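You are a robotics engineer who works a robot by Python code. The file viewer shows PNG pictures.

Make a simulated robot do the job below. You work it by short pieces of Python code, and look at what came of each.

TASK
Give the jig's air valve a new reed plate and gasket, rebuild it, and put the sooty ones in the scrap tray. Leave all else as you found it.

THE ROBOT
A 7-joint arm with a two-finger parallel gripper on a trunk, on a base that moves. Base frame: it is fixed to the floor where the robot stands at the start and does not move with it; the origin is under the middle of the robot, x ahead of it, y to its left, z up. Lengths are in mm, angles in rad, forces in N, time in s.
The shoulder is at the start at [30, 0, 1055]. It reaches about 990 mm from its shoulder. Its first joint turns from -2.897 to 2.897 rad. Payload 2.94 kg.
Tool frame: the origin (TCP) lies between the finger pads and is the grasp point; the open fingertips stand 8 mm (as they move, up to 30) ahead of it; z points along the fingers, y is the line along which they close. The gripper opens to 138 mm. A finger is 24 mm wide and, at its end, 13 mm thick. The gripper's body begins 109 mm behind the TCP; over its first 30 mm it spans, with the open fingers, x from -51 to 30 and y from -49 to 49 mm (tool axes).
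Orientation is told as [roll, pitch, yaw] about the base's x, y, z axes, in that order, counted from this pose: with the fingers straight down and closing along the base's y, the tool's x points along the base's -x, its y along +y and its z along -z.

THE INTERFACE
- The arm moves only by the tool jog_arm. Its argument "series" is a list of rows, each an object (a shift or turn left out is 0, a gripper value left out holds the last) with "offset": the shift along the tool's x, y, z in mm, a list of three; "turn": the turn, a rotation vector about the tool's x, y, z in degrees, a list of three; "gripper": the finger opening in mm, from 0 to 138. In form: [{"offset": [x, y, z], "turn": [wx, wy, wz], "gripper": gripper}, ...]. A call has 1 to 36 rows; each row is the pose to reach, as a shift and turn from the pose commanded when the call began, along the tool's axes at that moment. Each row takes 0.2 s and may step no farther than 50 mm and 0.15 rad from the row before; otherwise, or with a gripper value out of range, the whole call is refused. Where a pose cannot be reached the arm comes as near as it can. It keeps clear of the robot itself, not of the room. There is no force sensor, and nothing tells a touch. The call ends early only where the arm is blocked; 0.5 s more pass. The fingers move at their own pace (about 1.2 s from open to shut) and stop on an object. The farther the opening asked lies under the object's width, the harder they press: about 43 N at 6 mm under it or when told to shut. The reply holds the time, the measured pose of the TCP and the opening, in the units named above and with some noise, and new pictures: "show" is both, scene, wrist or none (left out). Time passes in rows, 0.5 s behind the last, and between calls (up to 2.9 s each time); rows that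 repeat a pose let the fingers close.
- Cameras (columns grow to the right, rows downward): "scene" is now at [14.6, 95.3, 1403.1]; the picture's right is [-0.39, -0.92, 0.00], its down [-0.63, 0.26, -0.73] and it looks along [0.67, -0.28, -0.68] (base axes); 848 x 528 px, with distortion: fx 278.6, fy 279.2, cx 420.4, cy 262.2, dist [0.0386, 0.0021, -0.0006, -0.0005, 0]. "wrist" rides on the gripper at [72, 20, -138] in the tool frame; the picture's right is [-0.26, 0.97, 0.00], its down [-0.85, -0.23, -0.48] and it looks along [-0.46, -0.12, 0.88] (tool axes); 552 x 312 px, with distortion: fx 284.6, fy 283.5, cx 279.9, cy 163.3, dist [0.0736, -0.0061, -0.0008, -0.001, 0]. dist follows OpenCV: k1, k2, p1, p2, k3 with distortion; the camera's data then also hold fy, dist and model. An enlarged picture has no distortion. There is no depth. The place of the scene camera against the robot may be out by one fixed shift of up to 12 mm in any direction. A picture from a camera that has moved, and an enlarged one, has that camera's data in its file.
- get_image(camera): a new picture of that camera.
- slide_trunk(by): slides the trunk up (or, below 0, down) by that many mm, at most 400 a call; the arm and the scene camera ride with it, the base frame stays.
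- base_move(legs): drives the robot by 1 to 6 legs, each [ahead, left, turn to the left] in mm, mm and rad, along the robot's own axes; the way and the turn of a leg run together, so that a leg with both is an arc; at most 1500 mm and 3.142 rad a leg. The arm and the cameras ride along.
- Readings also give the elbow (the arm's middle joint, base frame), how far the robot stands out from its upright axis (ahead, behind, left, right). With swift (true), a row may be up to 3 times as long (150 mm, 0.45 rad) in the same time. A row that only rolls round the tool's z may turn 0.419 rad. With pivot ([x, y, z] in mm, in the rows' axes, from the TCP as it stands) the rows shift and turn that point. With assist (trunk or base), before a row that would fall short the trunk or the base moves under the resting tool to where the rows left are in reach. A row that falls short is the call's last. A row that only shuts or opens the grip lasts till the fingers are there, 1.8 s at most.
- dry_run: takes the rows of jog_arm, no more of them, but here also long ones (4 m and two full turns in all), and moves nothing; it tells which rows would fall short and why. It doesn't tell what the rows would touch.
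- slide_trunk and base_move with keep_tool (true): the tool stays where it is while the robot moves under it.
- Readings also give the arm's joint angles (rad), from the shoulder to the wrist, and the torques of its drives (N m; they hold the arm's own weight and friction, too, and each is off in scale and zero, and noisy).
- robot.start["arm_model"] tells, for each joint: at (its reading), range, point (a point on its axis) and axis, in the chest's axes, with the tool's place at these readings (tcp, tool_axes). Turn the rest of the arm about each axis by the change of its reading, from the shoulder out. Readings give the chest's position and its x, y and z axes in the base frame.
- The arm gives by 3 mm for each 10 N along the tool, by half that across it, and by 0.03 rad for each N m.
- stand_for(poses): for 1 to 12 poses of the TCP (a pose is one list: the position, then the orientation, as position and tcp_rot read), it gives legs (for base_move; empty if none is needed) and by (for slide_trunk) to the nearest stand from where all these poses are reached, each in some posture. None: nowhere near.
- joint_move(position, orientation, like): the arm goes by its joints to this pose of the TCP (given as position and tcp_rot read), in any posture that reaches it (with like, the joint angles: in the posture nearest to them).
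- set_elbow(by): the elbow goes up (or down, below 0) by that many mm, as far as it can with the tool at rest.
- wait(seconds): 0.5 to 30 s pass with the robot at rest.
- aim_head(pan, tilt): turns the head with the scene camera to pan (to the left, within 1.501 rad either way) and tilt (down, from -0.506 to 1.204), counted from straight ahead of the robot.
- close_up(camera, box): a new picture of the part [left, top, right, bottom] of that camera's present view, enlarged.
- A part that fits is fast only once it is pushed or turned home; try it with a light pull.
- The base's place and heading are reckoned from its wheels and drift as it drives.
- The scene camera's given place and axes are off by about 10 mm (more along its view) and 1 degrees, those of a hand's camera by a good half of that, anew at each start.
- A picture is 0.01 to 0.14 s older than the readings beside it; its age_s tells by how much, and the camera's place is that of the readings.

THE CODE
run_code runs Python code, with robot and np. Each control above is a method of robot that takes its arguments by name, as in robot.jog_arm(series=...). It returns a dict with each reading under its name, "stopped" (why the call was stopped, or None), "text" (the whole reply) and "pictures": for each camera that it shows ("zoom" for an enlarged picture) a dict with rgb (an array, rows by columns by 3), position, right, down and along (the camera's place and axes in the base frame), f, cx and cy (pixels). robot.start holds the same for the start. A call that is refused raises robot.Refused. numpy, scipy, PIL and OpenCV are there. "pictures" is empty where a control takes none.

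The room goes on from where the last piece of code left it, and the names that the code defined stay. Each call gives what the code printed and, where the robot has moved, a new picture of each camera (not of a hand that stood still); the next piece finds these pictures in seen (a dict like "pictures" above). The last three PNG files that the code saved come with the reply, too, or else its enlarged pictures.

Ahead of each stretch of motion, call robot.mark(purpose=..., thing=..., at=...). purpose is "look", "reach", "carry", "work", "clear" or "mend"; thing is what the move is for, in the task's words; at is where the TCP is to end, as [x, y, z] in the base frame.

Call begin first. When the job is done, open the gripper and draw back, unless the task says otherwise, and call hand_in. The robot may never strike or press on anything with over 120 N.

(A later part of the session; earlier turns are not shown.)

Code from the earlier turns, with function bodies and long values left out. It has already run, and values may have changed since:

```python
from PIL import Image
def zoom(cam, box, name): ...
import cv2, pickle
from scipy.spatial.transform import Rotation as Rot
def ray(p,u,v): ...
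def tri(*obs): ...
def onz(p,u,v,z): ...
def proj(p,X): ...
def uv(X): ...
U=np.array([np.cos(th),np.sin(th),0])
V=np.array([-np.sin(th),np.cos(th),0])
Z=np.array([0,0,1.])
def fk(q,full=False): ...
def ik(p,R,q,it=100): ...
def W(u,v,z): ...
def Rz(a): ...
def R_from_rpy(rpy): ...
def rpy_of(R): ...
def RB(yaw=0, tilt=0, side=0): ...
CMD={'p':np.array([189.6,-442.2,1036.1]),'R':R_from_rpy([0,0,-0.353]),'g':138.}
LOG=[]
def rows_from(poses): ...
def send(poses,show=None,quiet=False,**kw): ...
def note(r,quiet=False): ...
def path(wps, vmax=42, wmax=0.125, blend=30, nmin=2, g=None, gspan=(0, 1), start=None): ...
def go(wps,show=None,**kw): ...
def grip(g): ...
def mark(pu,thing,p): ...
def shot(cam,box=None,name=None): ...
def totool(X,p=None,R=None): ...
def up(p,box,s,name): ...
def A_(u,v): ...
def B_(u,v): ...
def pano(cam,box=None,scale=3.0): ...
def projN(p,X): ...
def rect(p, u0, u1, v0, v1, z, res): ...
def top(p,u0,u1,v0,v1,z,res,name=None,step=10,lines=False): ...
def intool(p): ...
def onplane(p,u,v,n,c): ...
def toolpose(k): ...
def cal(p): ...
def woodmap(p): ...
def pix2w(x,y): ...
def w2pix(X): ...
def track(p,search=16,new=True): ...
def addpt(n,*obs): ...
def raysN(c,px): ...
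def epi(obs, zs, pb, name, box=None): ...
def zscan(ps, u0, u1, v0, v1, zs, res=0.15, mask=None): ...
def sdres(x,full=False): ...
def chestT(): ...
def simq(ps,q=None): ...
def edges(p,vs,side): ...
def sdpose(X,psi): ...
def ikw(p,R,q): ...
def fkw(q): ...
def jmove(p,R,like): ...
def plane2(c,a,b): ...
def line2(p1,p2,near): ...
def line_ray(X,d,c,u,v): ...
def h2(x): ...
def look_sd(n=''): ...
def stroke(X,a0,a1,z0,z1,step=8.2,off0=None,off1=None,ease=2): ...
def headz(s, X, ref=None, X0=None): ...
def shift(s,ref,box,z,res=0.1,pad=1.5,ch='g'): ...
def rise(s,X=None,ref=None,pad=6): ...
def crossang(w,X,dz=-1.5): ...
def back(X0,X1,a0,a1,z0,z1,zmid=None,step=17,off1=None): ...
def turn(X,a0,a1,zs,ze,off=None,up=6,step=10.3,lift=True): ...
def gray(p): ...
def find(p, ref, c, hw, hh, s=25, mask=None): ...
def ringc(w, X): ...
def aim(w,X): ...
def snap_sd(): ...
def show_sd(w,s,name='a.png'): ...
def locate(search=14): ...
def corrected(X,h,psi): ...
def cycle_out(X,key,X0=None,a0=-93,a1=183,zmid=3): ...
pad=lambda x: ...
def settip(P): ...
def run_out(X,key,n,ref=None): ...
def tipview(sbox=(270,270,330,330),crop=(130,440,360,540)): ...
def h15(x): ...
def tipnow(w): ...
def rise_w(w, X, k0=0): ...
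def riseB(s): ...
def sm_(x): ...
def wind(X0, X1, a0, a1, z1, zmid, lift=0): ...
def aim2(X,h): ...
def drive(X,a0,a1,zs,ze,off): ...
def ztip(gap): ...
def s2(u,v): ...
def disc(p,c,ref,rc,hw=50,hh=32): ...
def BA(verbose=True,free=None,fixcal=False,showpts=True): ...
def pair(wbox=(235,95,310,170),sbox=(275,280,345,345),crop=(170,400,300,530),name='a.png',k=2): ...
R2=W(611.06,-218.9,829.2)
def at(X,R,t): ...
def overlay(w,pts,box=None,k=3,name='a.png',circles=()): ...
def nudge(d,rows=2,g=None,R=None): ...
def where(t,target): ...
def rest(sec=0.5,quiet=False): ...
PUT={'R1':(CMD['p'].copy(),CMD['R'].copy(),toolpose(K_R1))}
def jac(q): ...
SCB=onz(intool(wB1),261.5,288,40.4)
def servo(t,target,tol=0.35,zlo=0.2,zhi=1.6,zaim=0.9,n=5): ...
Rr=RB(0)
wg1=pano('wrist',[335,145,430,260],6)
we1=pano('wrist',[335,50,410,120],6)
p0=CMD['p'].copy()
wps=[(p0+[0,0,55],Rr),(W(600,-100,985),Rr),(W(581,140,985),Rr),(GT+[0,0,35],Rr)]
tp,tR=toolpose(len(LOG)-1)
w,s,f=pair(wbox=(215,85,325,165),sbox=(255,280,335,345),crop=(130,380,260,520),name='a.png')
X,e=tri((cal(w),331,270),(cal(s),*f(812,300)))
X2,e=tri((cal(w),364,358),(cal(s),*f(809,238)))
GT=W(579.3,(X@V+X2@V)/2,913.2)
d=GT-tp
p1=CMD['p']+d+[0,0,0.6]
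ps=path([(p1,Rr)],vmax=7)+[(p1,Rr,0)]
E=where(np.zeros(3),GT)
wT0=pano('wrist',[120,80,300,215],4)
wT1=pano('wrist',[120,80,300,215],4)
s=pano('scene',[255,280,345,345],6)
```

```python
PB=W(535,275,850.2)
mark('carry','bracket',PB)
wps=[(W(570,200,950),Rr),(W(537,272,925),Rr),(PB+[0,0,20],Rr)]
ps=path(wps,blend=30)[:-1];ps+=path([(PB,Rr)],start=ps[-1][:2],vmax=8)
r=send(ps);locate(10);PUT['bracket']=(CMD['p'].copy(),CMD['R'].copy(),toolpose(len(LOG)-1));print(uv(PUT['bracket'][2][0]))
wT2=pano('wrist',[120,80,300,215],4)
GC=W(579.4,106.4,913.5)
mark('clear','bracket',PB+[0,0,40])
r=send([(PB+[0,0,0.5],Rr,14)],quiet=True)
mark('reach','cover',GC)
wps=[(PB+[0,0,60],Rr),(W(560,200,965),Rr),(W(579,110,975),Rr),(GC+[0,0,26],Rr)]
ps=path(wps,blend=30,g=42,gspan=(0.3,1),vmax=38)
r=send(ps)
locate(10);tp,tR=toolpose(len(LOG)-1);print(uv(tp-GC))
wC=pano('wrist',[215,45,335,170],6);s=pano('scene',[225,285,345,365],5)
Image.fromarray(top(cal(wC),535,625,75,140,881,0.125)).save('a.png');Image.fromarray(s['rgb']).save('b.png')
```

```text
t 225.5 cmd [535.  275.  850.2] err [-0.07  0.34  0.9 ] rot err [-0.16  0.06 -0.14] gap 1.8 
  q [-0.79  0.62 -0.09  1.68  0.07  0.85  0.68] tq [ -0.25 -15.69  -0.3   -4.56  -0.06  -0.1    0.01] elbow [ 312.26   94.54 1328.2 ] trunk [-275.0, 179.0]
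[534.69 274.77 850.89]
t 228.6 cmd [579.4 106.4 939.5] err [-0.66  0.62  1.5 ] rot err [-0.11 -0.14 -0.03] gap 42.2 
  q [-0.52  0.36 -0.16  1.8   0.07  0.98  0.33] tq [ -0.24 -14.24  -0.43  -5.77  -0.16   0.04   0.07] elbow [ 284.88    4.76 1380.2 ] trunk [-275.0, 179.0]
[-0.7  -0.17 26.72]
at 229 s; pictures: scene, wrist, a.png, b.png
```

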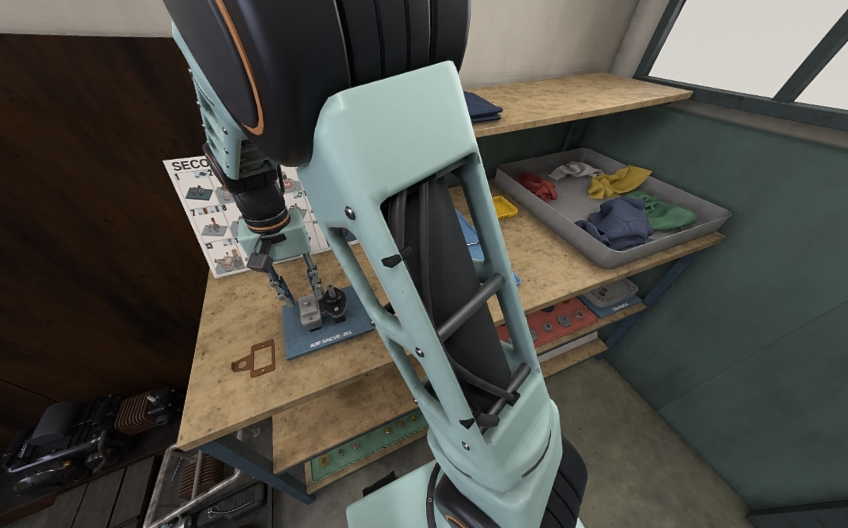

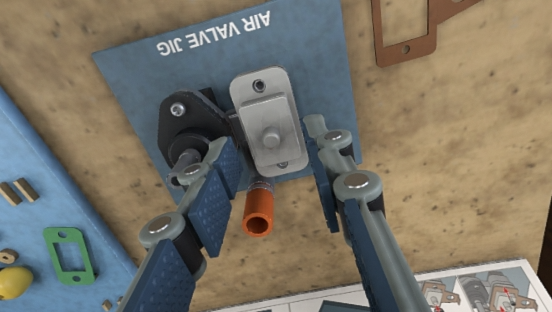

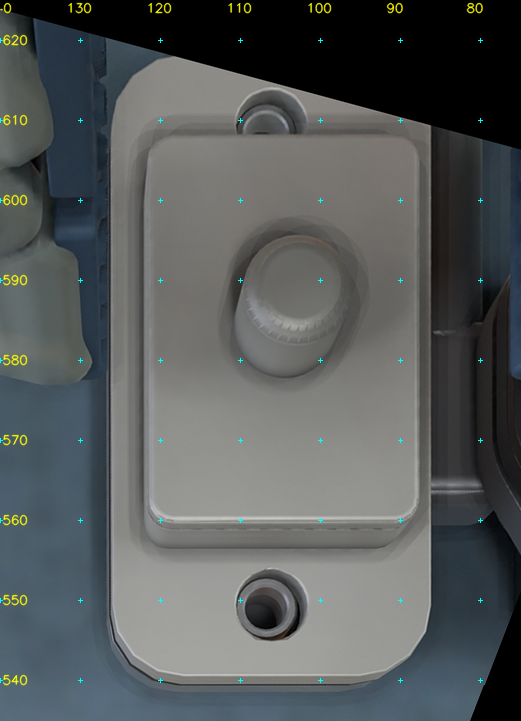

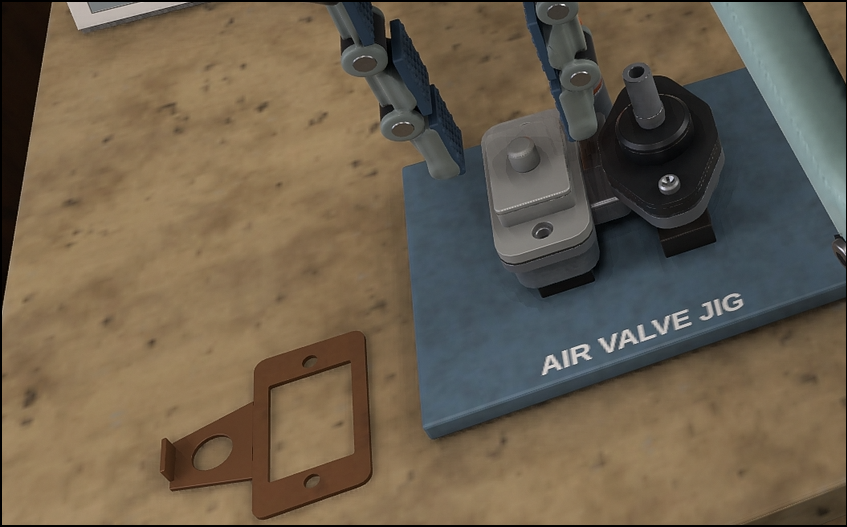

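```python
GC=W(579.4,106.3,915.3);p1=CMD['p']+(GC-tp)
ps=path([(p1,Rr)],vmax=9,g=39)+[(p1,Rr,22)]
r=send(ps);E=where(np.zeros(3),GC);K_GC=len(LOG)-1
wC0=pano('wrist',[215,55,335,200],4)
mark('carry','cover',W(640,240,860))
r=go([(p1+[0,0,38],Rr)],vmax=8)
locate(8);wC1=pano('wrist',[215,55,335,200],4);s=pano('scene',[275,275,345,340],6)
Image.fromarray(np.hstack([wC0['rgb'],wC1['rgb']])).save('a.png');Image.fromarray(cv2.resize(s['rgb'][100:440,270:560],None,fx=2,fy=2,interpolation=cv2.INTER_CUBIC)).save('b.png')
```

```text
t 230.6 cmd [580.1  106.47 914.58] err [-0.12  0.68 -0.38] rot err [-0.04 -0.11 -0.03] gap 31.9 
  q [-0.51  0.4  -0.15  1.82  0.07  0.92  0.33] tq [ -0.1  -14.2   -0.44  -5.65  -0.08   0.08  -0.02] elbow [ 297.33    9.45 1371.9 ] trunk [-275.0, 179.0]
  off target [ 0.62  0.1  -0.35]
t 232.5 cmd [580.1  106.47 952.58] err [-0.87  0.09 -0.08] rot err [-0.15 -0.07 -0.03] gap 31.9 
  q [-0.51  0.35 -0.15  1.78  0.06  1.01  0.34] tq [  0.05 -14.06  -0.37  -6.3   -0.13   0.15   0.03] elbow [ 282.76   -0.49 1381.7 ] trunk [-275.0, 179.0]
at 232 s; pictures: scene, wrist, a.png, b.png
```

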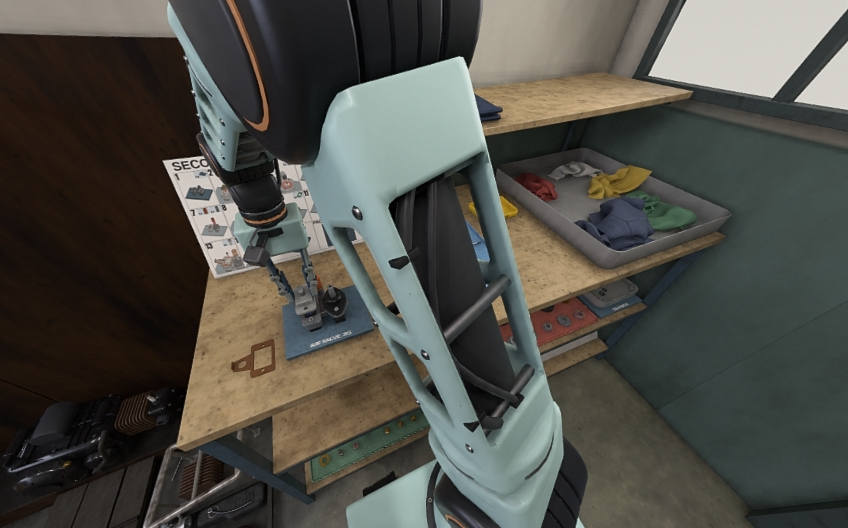

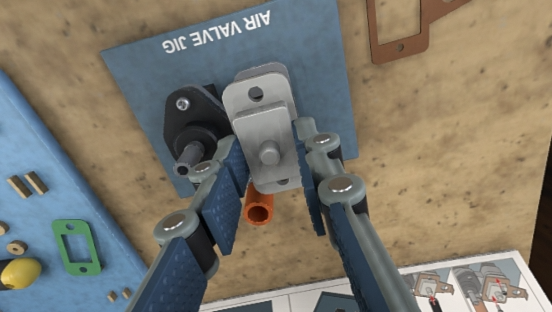

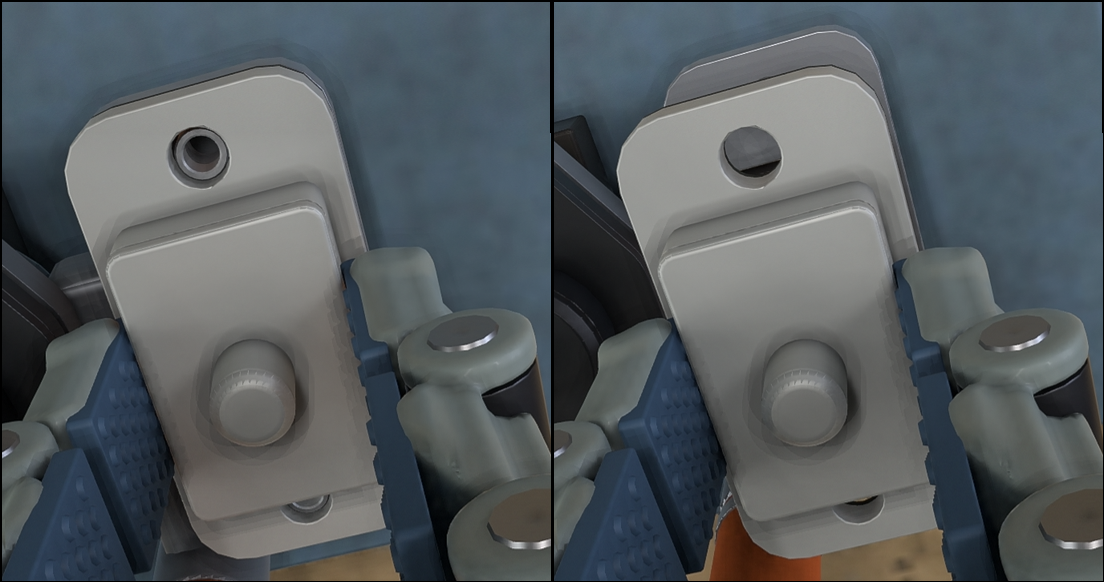

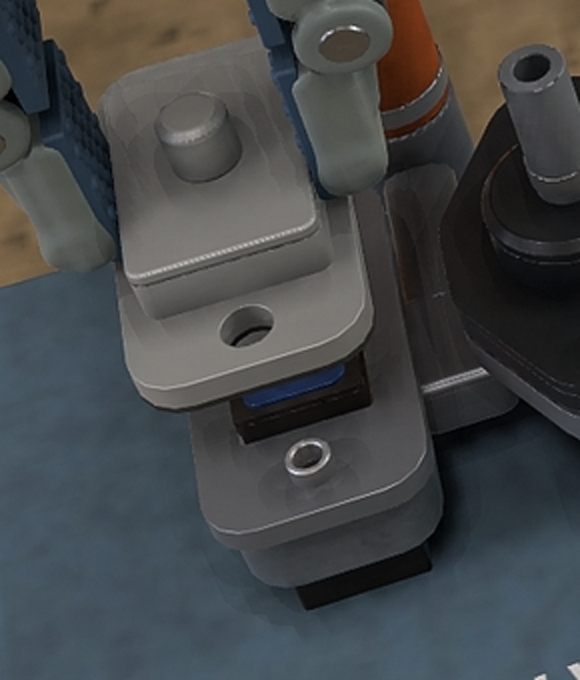

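```python
w1=pano('wrist',[220,55,300,110],6);s1=pano('scene',[290,300,330,335],6)
Image.fromarray(cv2.resize(w1['rgb'],None,fx=2,fy=2,interpolation=cv2.INTER_CUBIC)).save('a.png')
Image.fromarray(cv2.resize(s1['rgb'][170:330,330:520],None,fx=5,fy=5,interpolation=cv2.INTER_CUBIC)).save('b.png')
```

```text
at 232 s; pictures: a.png, b.png
```

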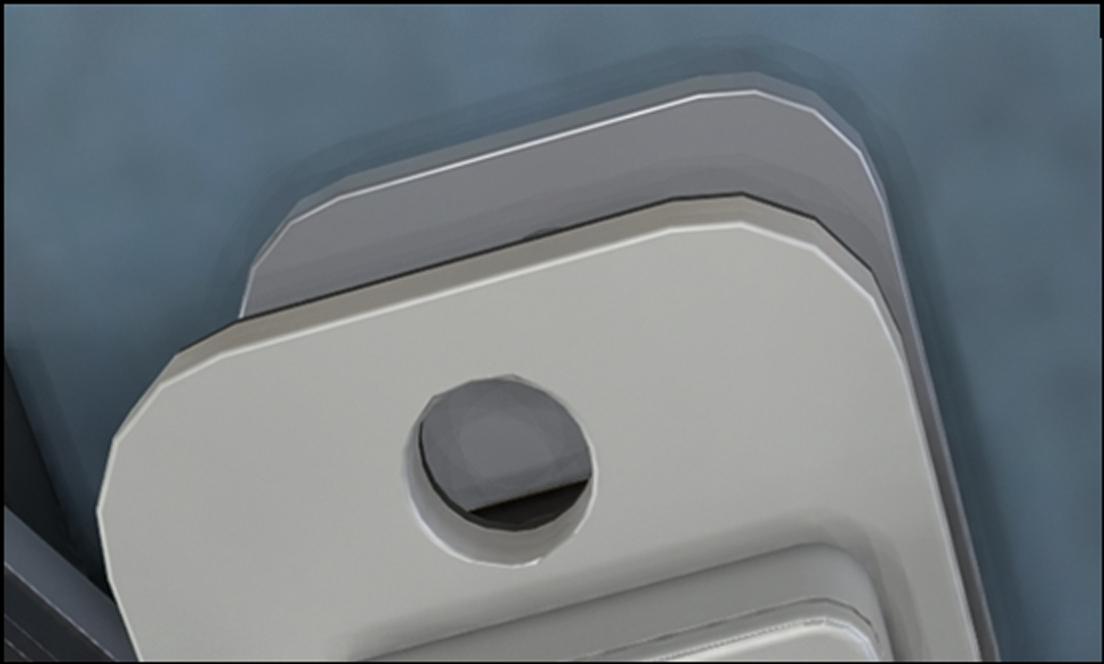

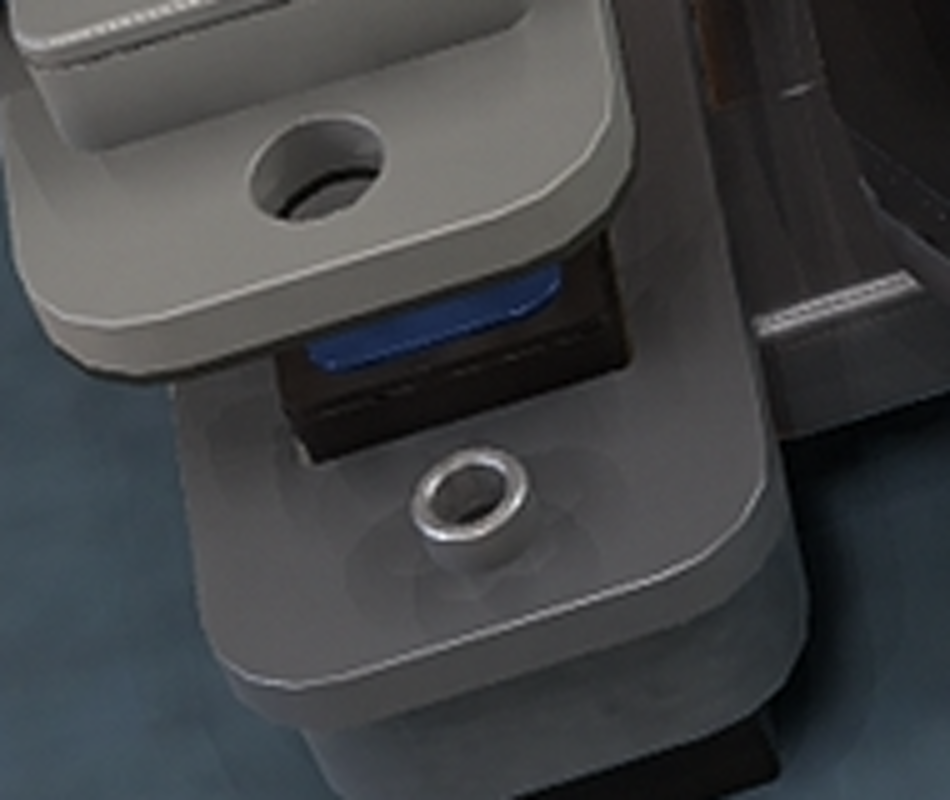

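```python
BALLS=[((72,24,-135),38),((-8,0,-145),72),((-55,0,-150),32),((0,0,-215),48),((0,0,-272),62)]
def clear_shelf(ps,q=None):
    lo=np.array([770,-2000,1108]);hi=np.array([1100,-168,1175]);qs=simq(ps,q);m=1e9;low=1e9
    for (p,R,g),qq in zip(ps,qs):
        pts=fkw(qq[:7])[2];B=[(p+R@np.array(c,float),r) for c,r in BALLS]+[(pts[3]+(pts[5]-pts[3])*f,55) for f in (0,.25,.5,.75)]
        for X,r in B:
            x=uv(X);m=min(m,np.linalg.norm(x-np.clip(x,lo,hi))-r)
    return round(m,1),qs
RW=RB(120,-70);GE=np.array([-39,0,40.0])
Cw=W(808,-526,822.5)
wps=[(W(582,95,990),RB(3)),(W(640,-120,975),RB(45,-15)),(W(735,-380,935),RB(100,-50)),(at(Cw+[0,0,45],RW,GE),RW),(at(Cw+[0,0,12],RW,GE),RW)]
ps=path(wps,blend=50,wmax=0.13,vmax=40);m,q=clear_shelf(ps);print(len(ps),m,q[-1])
print(np.array([np.r_[uv(p+R@GE),uv(p+R@(GE*[-1,1,1]))] for p,R,g in ps])[::2])
print(robot.dry_run(series=rows_from(ps))['text'])
```

```text
23 2.8 [-0.13  1.18 -0.83  1.48 -2.    0.28 -0.12  0.    0.  ]
[[ 619.56  104.16  921.77  541.57  103.15  921.77]
 [ 626.89   71.27  945.53  550.04   58.28  948.68]
 [ 641.26    3.9   938.23  570.04  -26.35  948.01]
 [ 652.74  -60.04  930.68  591.49 -105.47  947.05]
 [ 664.89 -122.48  921.5   616.39 -178.7   945.4 ]
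 [ 680.81 -186.21  909.82  645.71 -247.22  943.44]
 [ 697.26 -249.45  898.98  676.55 -311.07  942.08]
 [ 714.89 -313.75  889.11  708.63 -371.75  940.88]
 [ 735.91 -381.01  880.08  743.28 -431.39  939.16]
 [ 768.17 -450.15  873.18  780.32 -488.33  940.1 ]
 [ 805.41 -521.2   859.98  818.77 -545.35  932.94]
 [ 808.   -526.    834.5   821.34 -549.1   907.8 ]]
every row is in reach
at 232 s; pictures: scene, wrist
```

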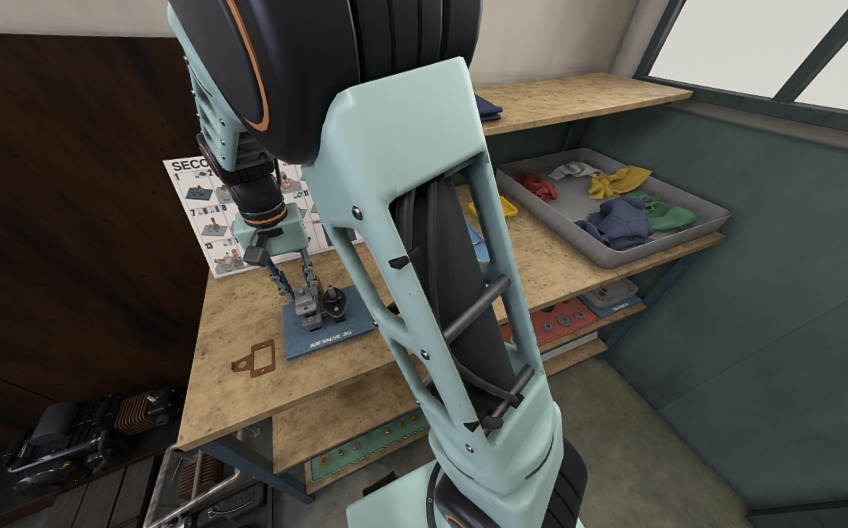

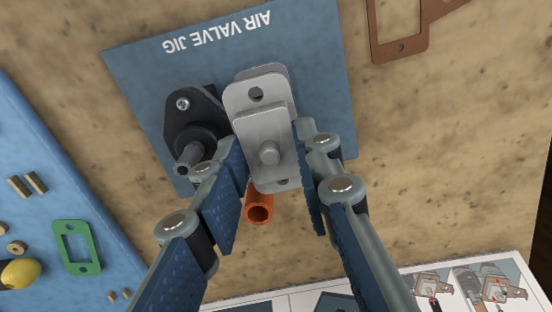

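```python
RW=RB(108,-70);Cw=W(810,-524,822.5)
wps=[(W(582,95,990),RB(3)),(W(610,-130,965),RB(50,-20)),(W(675,-330,925),RB(98,-58)),(W(770,-440,912),RW),(at(Cw+[0,0,36],RW,GE),RW),(at(Cw+[0,0,12],RW,GE),RW)]
ps=path(wps,blend=45,wmax=0.13,vmax=40);m,q=clear_shelf(ps);print(len(ps),m);print(q[::4],q[-1])
print(np.array([np.r_[uv(p+R@GE),uv(p+R@np.array([-51,0,-109.]))] for p,R,g in ps])[8:])
Image.fromarray(np.zeros((8,8,3),np.uint8)).save('a.png')
```

```text
24 53.0
[[-0.51  0.34 -0.15  1.77  0.06  1.04  0.32  0.    0.  ]
 [-0.31  0.38 -0.16  1.66 -0.01  1.24 -0.24  0.    0.  ]
 [-0.15  0.51 -0.16  1.56 -0.21  1.31 -0.81  0.    0.  ]
 [-0.19  0.6  -0.24  1.62 -0.61  1.15 -0.98  0.    0.  ]
 [-0.23  0.72 -0.4   1.75 -1.1   0.84 -0.93  0.    0.  ]
 [-0.11  1.02 -0.55  1.47 -1.4   0.63 -0.78  0.    0.  ]] [ 0.02  1.15 -0.52  1.26 -1.36  0.6  -0.86  0.    0.  ]
[[ 626.2  -111.65  913.02  665.94  -61.6  1048.15]
 [ 630.53 -142.49  906.75  667.65  -77.98 1036.39]
 [ 636.27 -171.97  900.39  669.25  -93.82 1023.47]
 [ 642.07 -200.08  894.56  669.45 -109.33 1010.15]
 [ 648.23 -228.45  889.08  668.64 -126.37  996.35]
 [ 654.76 -257.01  883.96  666.96 -145.04  982.23]
 [ 661.7  -285.7   879.19  664.57 -165.45  967.94]
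 [ 671.23 -317.54  874.34  663.81 -190.77  953.2 ]
 [ 685.37 -348.87  870.59  666.88 -217.44  939.36]
 [ 704.92 -376.86  867.94  679.3  -242.86  929.02]
 [ 731.65 -408.88  865.5   698.88 -273.07  918.67]
 [ 760.08 -443.19  863.06  720.2  -306.36  908.16]
 [ 784.21 -477.13  861.1   739.68 -340.07  900.78]
 [ 804.19 -513.12  857.12  759.66 -376.05  896.81]
 [ 810.   -524.    844.46  765.46 -386.94  884.14]
 [ 810.   -524.    834.5   765.46 -386.94  874.18]]
at 232 s; pictures: a.png
```

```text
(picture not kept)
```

```python
mark('carry','sooty gasket',at(Cw,RW,GE))
r=send(ps)
Pq=pano('wrist',scale=2.0);print(track(Pq,search=14,new=False));BA(verbose=False,free=[len(LOG)-1],fixcal=True);tp,tR=toolpose(len(LOG)-1);print('edge',uv(tp+tR@GE))
s=pano('scene',[455,165,540,235],6);Image.fromarray(s['rgb']).save('a.png');Image.fromarray(Pq['rgb']).save('b.png')
```

```text
t 237.6 cmd [ 802.51 -500.94  884.83] err [-2.27 -0.7  -1.43] rot err [0.05 0.12 0.17] gap 31.9 
  q [-0.    1.15 -0.56  1.27 -1.33  0.58 -0.86] tq [  0.01 -21.43  -5.74  -4.95  -0.83   1.16  -0.03] elbow [ 485.77  -88.3  1173.9 ] trunk [-275.0, 179.0]
(41, 0)
edge [ 806.8  -523.79  832.37]
at 238 s; pictures: scene, wrist, a.png, b.png
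```

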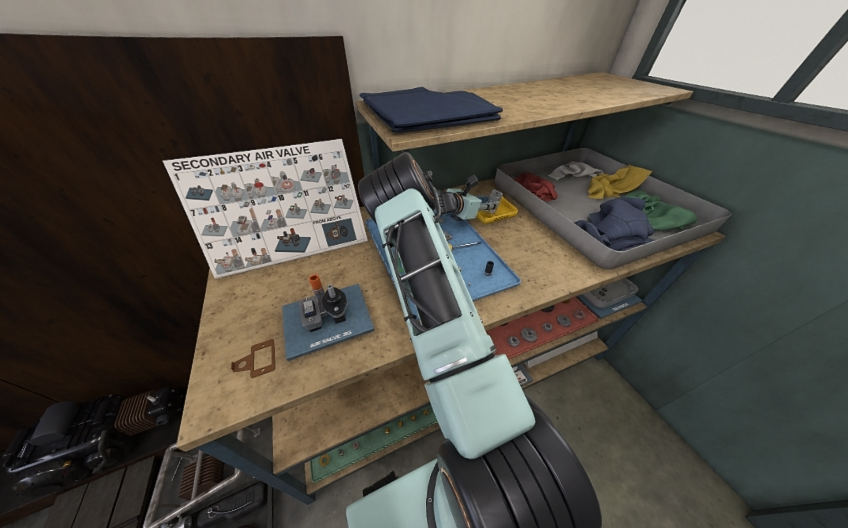

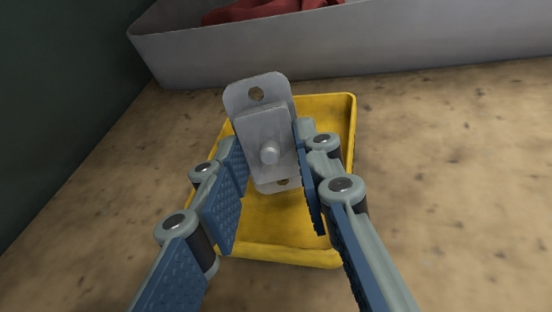

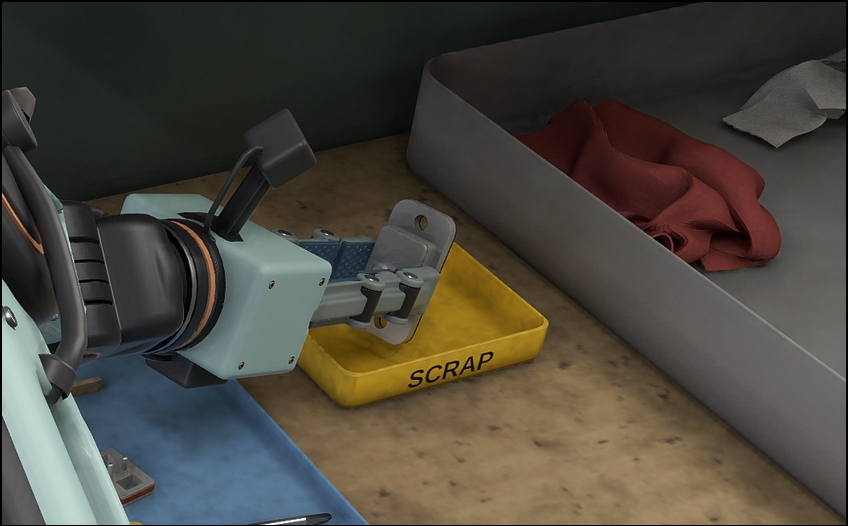

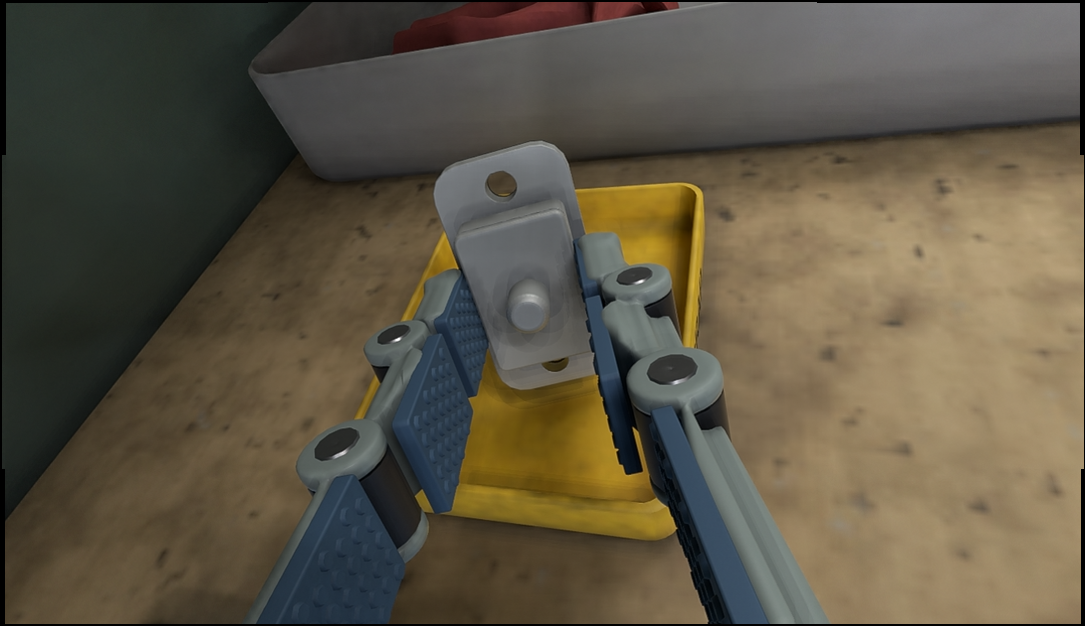

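```python
p0=CMD['p'].copy();bk=-RW[:,2]*[1,1,0];bk/=np.linalg.norm(bk)
mark('work','sooty gasket',p0+bk*12+[0,0,-11.5])
ps=[(p0+bk*b+[0,0,z],RW,None) for b,z in [(0,-3),(0,-7),(0,-10),(0,-11.5),(3,-11.6),(7,-11.6),(11,-11.6),(13,-11.6)]]
r=send(ps)
locate();tp,tR=toolpose(len(LOG)-1);print('edge',uv(tp+tR@GE))
s=pano('scene',[455,165,540,235],6);Image.fromarray(cv2.resize(s['rgb'][170:430,280:570],None,fx=2.5,fy=2.5,interpolation=cv2.INTER_CUBIC)).save('a.png')
```

```text
t 239.5 cmd [ 798.49 -488.57  873.23] err [-0.06 -0.62  1.17] rot err [ 0.1   0.06 -0.13] gap 31.9 
  q [-0.03  1.16 -0.56  1.29 -1.34  0.59 -0.83] tq [  0.12 -20.34  -5.17  -4.55  -0.63   1.05  -0.05] elbow [ 486.38  -77.52 1170.9 ] trunk [-275.0, 179.0]
edge [ 804.99 -510.75  822.96]
at 240 s; pictures: scene, wrist, a.png
```

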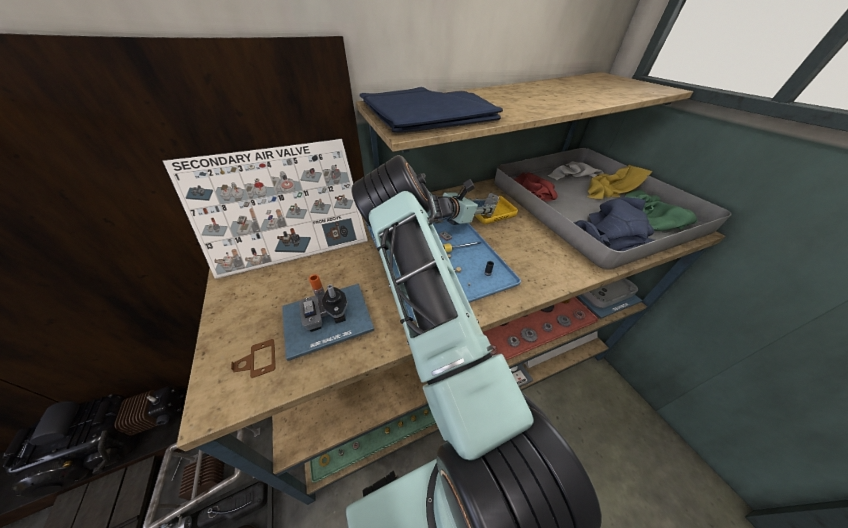

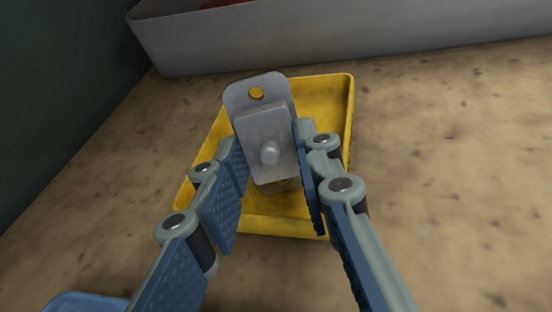

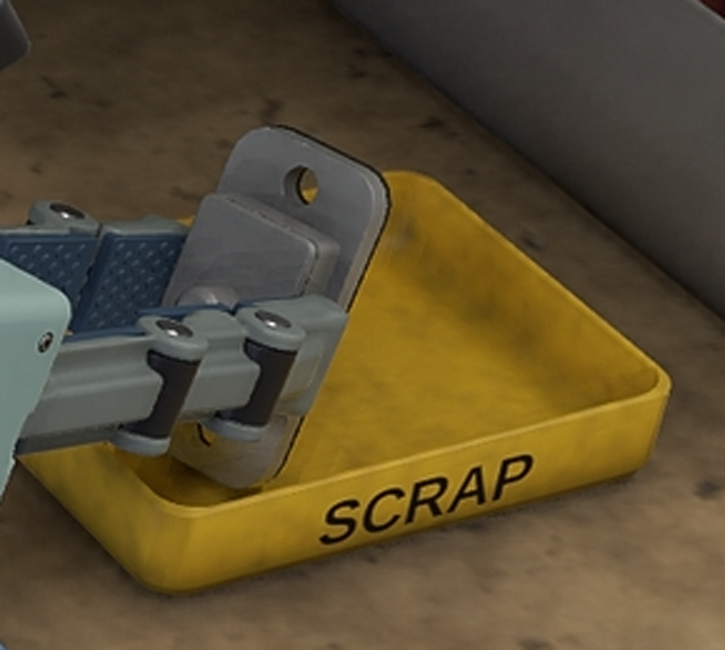

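```python
sW0=s;p0=CMD['p'].copy()
ps=[(p0+bk*b+[0,0,z],RW,None) for b,z in [(0,-1.5),(0,-2.8),(2,-3),(5,-3),(8,-3),(10,-3)]]
r=send(ps);LOG[-1]['load']=4
locate();tp,tR=toolpose(len(LOG)-1);print('edge',uv(tp+tR@GE))
s=pano('scene',[455,165,540,235],6);Image.fromarray(cv2.resize(s['rgb'][170:430,280:570],None,fx=2.5,fy=2.5,interpolation=cv2.INTER_CUBIC)).save('a.png')
print('tray shift',shift(s,sW0,(755,775,-590,-500),835,res=0.25,pad=12))
```

```text
t 241.0 cmd [ 795.4  -479.06  870.23] err [-0.68 -0.63  2.67] rot err [-0.53  0.1  -0.3 ] gap 31.9 
  q [-0.06  1.16 -0.57  1.32 -1.35  0.6  -0.79] tq [ -0.73 -17.73  -3.23  -3.04  -0.11   0.21  -0.05] elbow [ 485.88  -71.52 1174.1 ] trunk [-275.0, 179.0]
edge [ 801.57 -503.2   822.86]
tray shift [-0.05 -0.01  0.99]
at 241 s; pictures: scene, wrist, a.png
```

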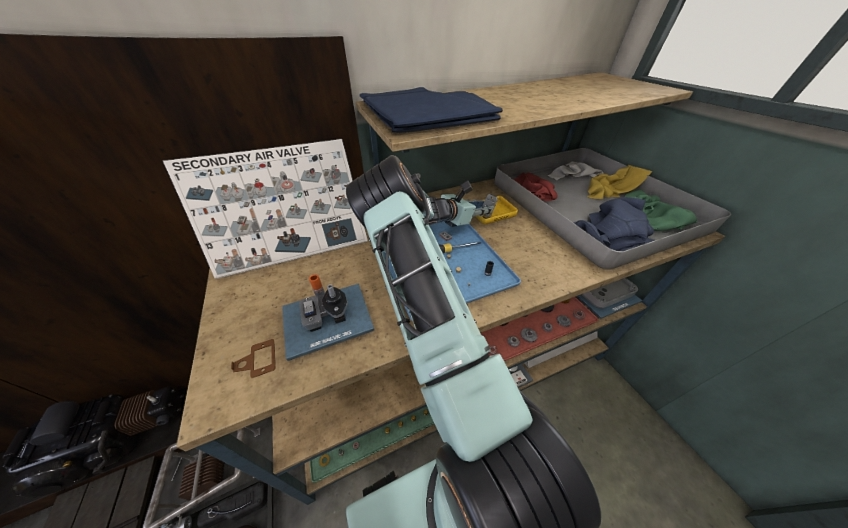

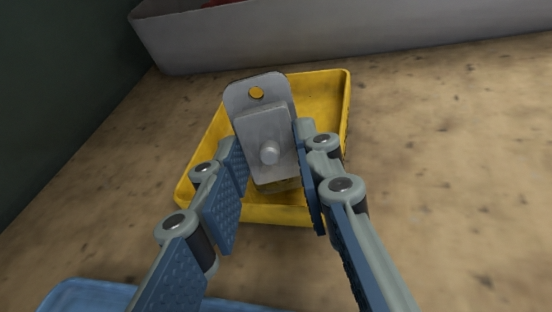

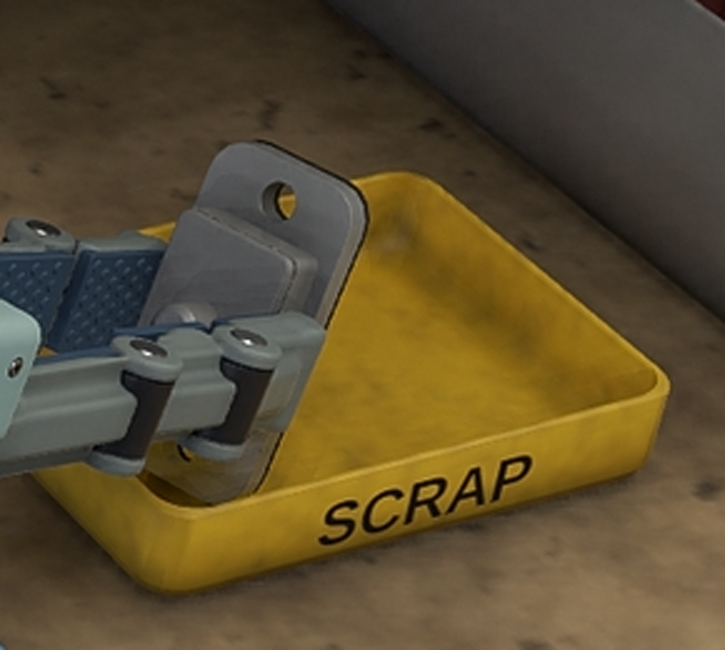

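```python
def force(k,k0,pt):
    L=LOG[k];J=jac(L['q']);tp,tR=toolpose(k);r=tR@pt
    Jp=J[:3]+np.cross(J[3:].T,r).T;dt=L['tq']-LOG[k0]['tq'];w=1/np.array([.3,.4,.3,.25,.1,.1,.04])
    F=np.linalg.lstsq((-Jp.T/1000)*w[:,None],dt*w,rcond=None)[0];return F,tR.T@F
n=len(LOG)
for k in (n-2,n-1):
    F,Ft=force(k,n-3,GE);print('world uvz',uv(F),'tool',Ft)
w=pano('wrist',[215,60,335,205],6);Image.fromarray(w['rgb']).save('a.png')
s=pano('scene',[280,280,350,340],6);Image.fromarray(cv2.resize(s['rgb'][130:400,270:520],None,fx=3,fy=3,interpolation=cv2.INTER_CUBIC)).save('b.png');sOpen=s
```

```text
world uvz [ 0.42 -0.14  1.11] tool [ 1.13 -0.35 -0.14]
world uvz [ 1.17 -1.68  4.7 ] tool [ 5.09 -0.6   0.27]
at 241 s; pictures: a.png, b.png
```

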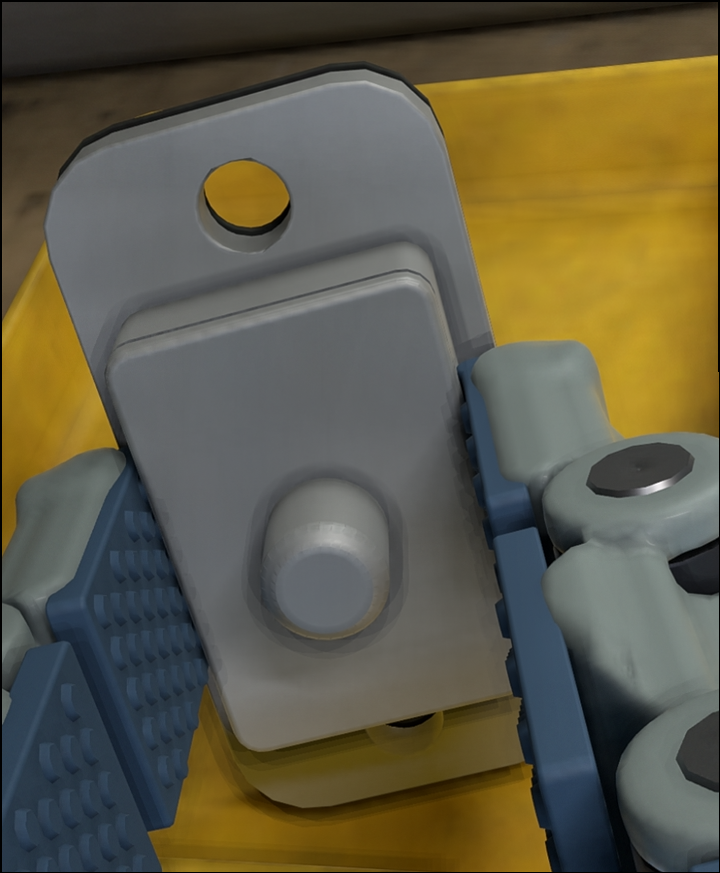

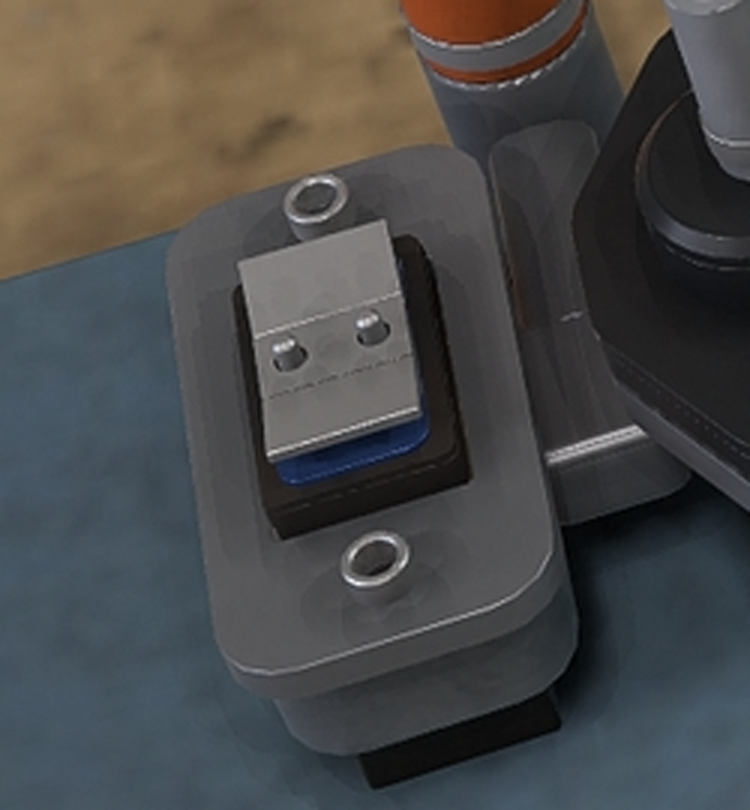

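```python
s=pano('scene',[430,180,520,250],6);tp,tR=toolpose(len(LOG)-1);c=cal(s);im=s['rgb'].copy()
def boxedges(x0,x1,y0,y1,z0,z1,col):
    P=np.array([[x,y,z] for x in (x0,x1) for y in (y0,y1) for z in (z0,z1)],float);q=projN(c,tp+P@tR.T)
    for i in range(8):
        for j in range(i):
            if bin(i^j).count('1')==1: cv2.line(im,tuple(np.round(q[i]).astype(int).tolist()),tuple(np.round(q[j]).astype(int).tolist()),col,1,cv2.LINE_AA)
    return tp+P@tR.T
A=boxedges(-51,30,-49,49,-170,-109,(255,0,0));B=boxedges(-72,-51,-22,22,-185,-135,(0,255,0))
print(min(A[:,2]),[uv(x) for x in B[:4]])
Image.fromarray(im).save('a.png')
```

```text
861.4321797021322 [array([ 754.09, -284.15,  867.13]), array([ 768.54, -328.99,  850.38]), array([ 712.21, -297.66,  867.16]), array([ 726.66, -342.5 ,  850.41])]
at 241 s; pictures: a.png
```

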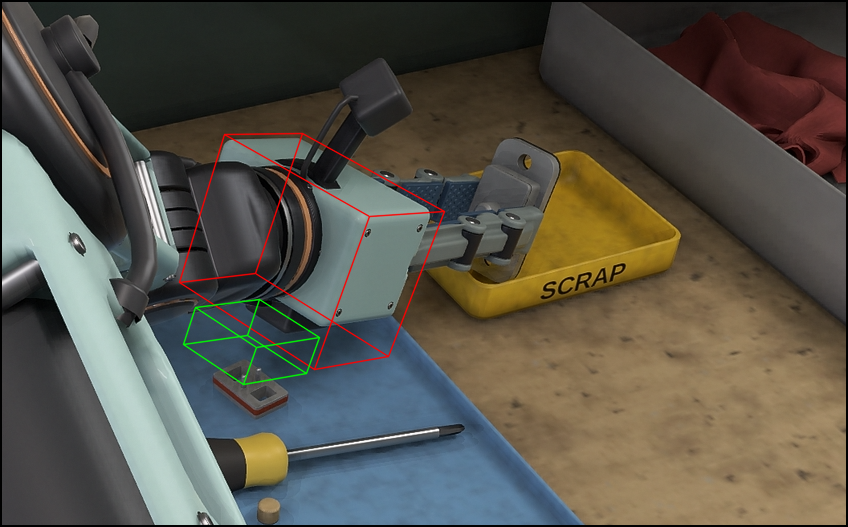

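```python
RW2=RB(108,-73);dev=W(-0.5,0,0.5)
C0=W(801.5,-503,823);C1=C0-bk*28
def edgepose(X,R=RW2): return (at(X-dev,R,GE),R,None)
RW1=RB(108,-71.5)
ps=[edgepose(C0+[0,0,1],RW),edgepose(C0-bk*10+[0,0,4],RW1),edgepose(C0-bk*23+[0,0,4]),edgepose(C1+[0,0,1]),edgepose(C1+[0,0,-3]),edgepose(C1+[0,0,-7]),edgepose(C1+bk*2+[0,0,-10])]+[edgepose(C1+bk*b+[0,0,-10.5]) for b in (7,13,19,24,27)]
mark('work','sooty gasket',ps[-1][0])
r=send(ps);LOG[-1]['load']=8
locate(20);tp,tR=toolpose(len(LOG)-1);print('edge',uv(tp+tR@GE));F,Ft=force(len(LOG)-1,n-3,GE);print(uv(F),Ft)
s=pano('scene',[455,165,540,235],6);Image.fromarray(cv2.resize(s['rgb'][170:430,280:570],None,fx=2.5,fy=2.5,interpolation=cv2.INTER_CUBIC)).save('a.png')
print('tray shift',shift(s,sW0,(755,775,-590,-500),835,res=0.25,pad=12))
```

```text
t 243.8 cmd [ 794.01 -478.42  860.99] err [-1.3  -1.91 10.71] rot err [-1.36  0.16 -0.24] gap 31.9 
  q [-0.09  1.22 -0.62  1.32 -1.4   0.62 -0.7 ] tq [ -1.35 -13.96   0.6   -1.     0.72  -1.38   0.  ] elbow [ 492.61  -57.97 1153.5 ] trunk [-275.0, 179.0]
edge [ 801.3  -507.23  822.76]
[ 2.04 -3.37 10.93] [11.56 -0.9   0.75]
tray shift [-0.24  0.17  0.99]
at 244 s; pictures: scene, wrist, a.png
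```

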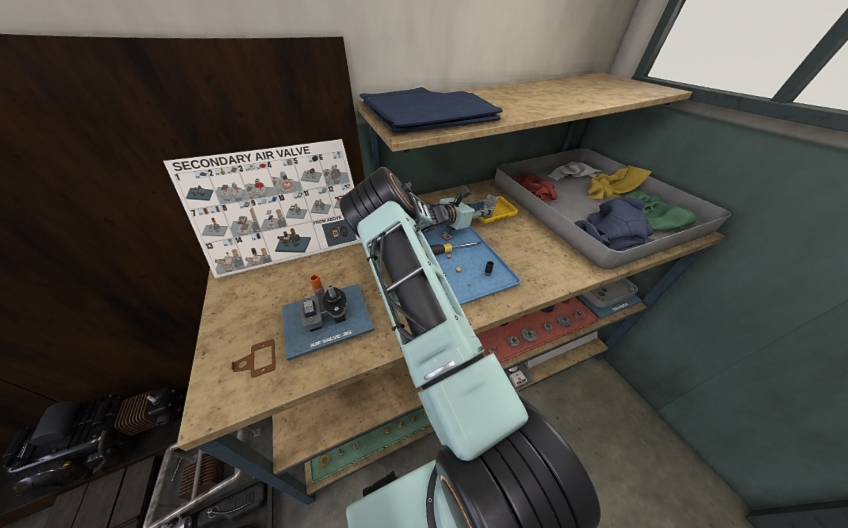

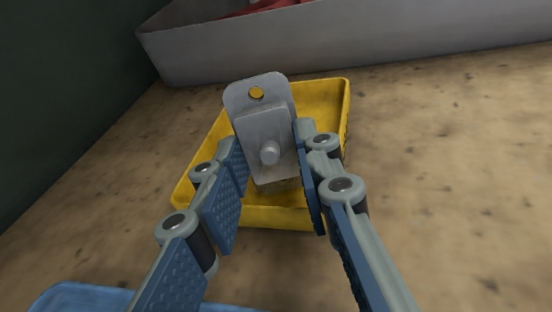

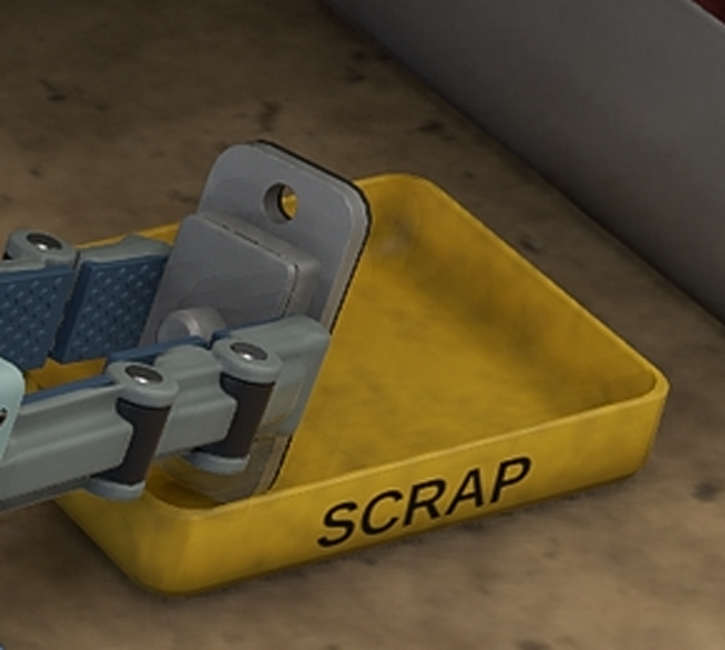

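```python
wl_=pano('wrist',[215,60,335,205],6)
def samecrop(p,ref,box):
    k=p['f']/ref['f'];M=np.array([[k,0,p['cx']-k*ref['cx']],[0,k,p['cy']-k*ref['cy']]]);g=cv2.warpAffine(p['rgb'],M,ref['rgb'].shape[1::-1],flags=cv2.INTER_CUBIC|cv2.WARP_INVERSE_MAP)
    return g[box[1]:box[3],box[0]:box[2]]
Image.fromarray(np.vstack([cv2.resize(samecrop(p,wl_,(30,40,470,270)),None,fx=1.7,fy=1.7,interpolation=cv2.INTER_CUBIC) for p in (w1,wl_)])).save('a.png')
s2_=pano('scene',[475,190,510,220],6);Image.fromarray(cv2.resize(s2_['rgb'][170:370,340:500],None,fx=4,fy=4,interpolation=cv2.INTER_CUBIC)).save('b.png')
```

```text
at 244 s; pictures: a.png, b.png
```

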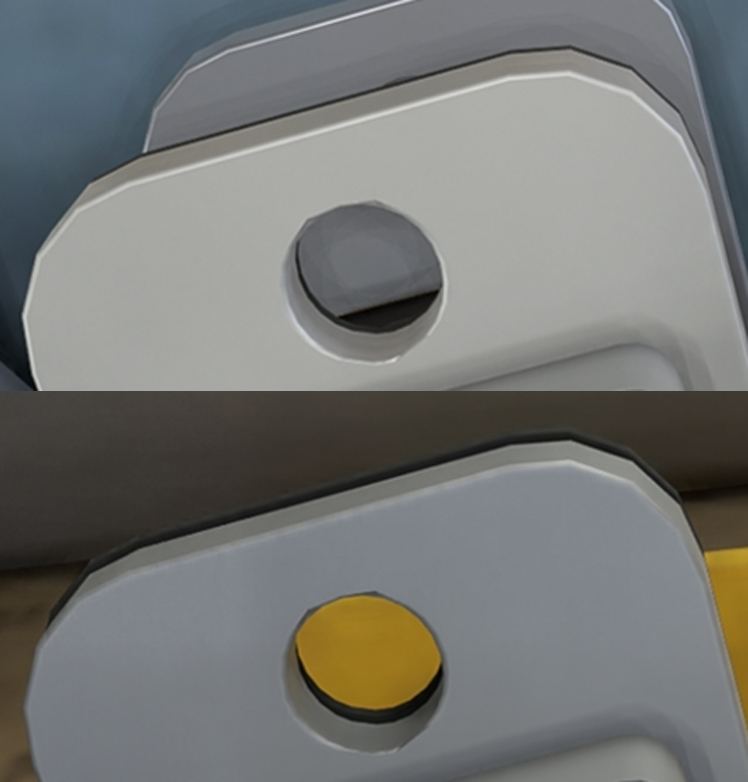

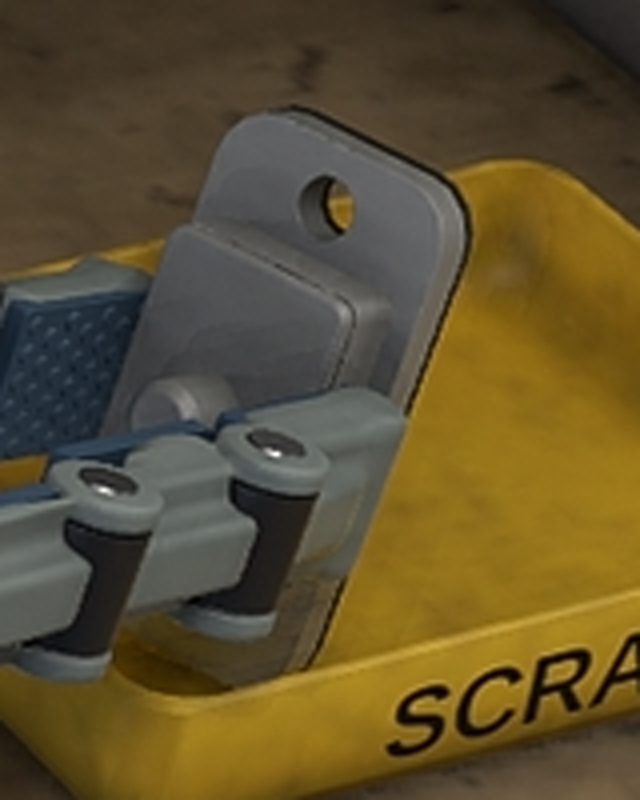

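```python
def lean(yaw,dirdeg,ang):
    d=np.cos(np.radians(dirdeg))*U+np.sin(np.radians(dirdeg))*V
    return Rot.from_rotvec(np.cross(d,Z)*np.radians(ang)).as_matrix()@RB(yaw)
RW3=lean(108,-32,31);print(uv(RW3[:,2]))
an=np.linspace(0,2*np.pi,360);OUT=np.c_[np.sign(np.cos(an))*29+10*np.cos(an),np.sign(np.sin(an))*10+10*np.sin(an),0*an+40]
def lowpt(R): return OUT[np.argmin((OUT@R.T)[:,2])]
G3=lowpt(RW3);print(G3)
C1=W(812,-533,823);C2=W(801,-507,823)
wps=[(CMD['p']+[0,0,32],RW2),(at(C1+[0,0,16],RW3,G3),RW3),(at(C1+[0,0,2],RW3,G3),RW3)]
ps=path(wps,blend=12,wmax=0.13,vmax=16)
ps+=[(at(C1+(C2-C1)*f+[0,0,z],RW3,G3),RW3,None) for f,z in [(0,-2),(0,-6),(0.05,-9),(0.25,-10),(0.5,-10),(0.75,-10),(0.93,-10),(1,-10)]]
m,q=clear_shelf(ps);print(len(ps),m);print(q[::4],q[-1])
for p,R,g in ps[::2]: print(uv(p+R@lowpt(R)),uv(p+R@np.array([-12,29,30.])),uv(p+R@np.array([-12,-29,30.])))
print(robot.dry_run(series=rows_from(ps))['text'])
```

```text
[ 0.44 -0.27 -0.86]
[-36.7   16.38  40.  ]
20 10.0
[[-0.08  1.21 -0.6   1.32 -1.38  0.61 -0.71  0.    0.  ]
 [ 0.1   1.01 -0.44  1.32 -1.24  0.44 -1.04  0.    0.  ]
 [ 0.74  1.04  0.37  0.95 -0.68  0.64 -2.08  0.    0.  ]
 [ 0.8   1.19  0.53  0.71 -0.57  0.79 -2.31  0.    0.  ]
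 [ 0.81  1.14  0.51  0.83 -0.59  0.72 -2.25  0.    0.  ]] [ 0.82  1.09  0.49  0.93 -0.59  0.68 -2.21  0.    0.  ]
[ 792.72 -507.07  815.98] [ 774.21 -511.33  844.72] [ 829.37 -493.4   844.72]
[ 793.27 -508.8   839.54] [ 774.77 -513.06  868.28] [ 829.93 -495.14  868.28]
[ 799.74 -514.16  838.45] [ 782.46 -526.13  865.09] [ 836.47 -505.59  870.09]
[ 805.48 -520.72  836.15] [ 790.43 -539.16  858.89] [ 843.14 -517.38  869.39]
[ 809.98 -528.13  837.14] [ 798.   -550.9   854.59] [ 849.38 -529.37  870.73]
[ 812.   -533.    828.98] [ 801.95 -556.85  843.12] [ 852.6  -536.1   862.32]
[ 812. -533.  821.] [ 801.95 -556.85  835.14] [ 852.6  -536.1   854.34]
[ 811.45 -531.7   814.  ] [ 801.4  -555.55  828.14] [ 852.05 -534.8   847.34]
[ 806.5 -520.   813. ] [ 796.45 -543.85  827.14] [ 847.1  -523.1   846.34]
[ 801.77 -508.82  813.  ] [ 791.72 -532.67  827.14] [ 842.37 -511.92  846.34]
every row is in reach
at 244 s; pictures: scene, wrist
```

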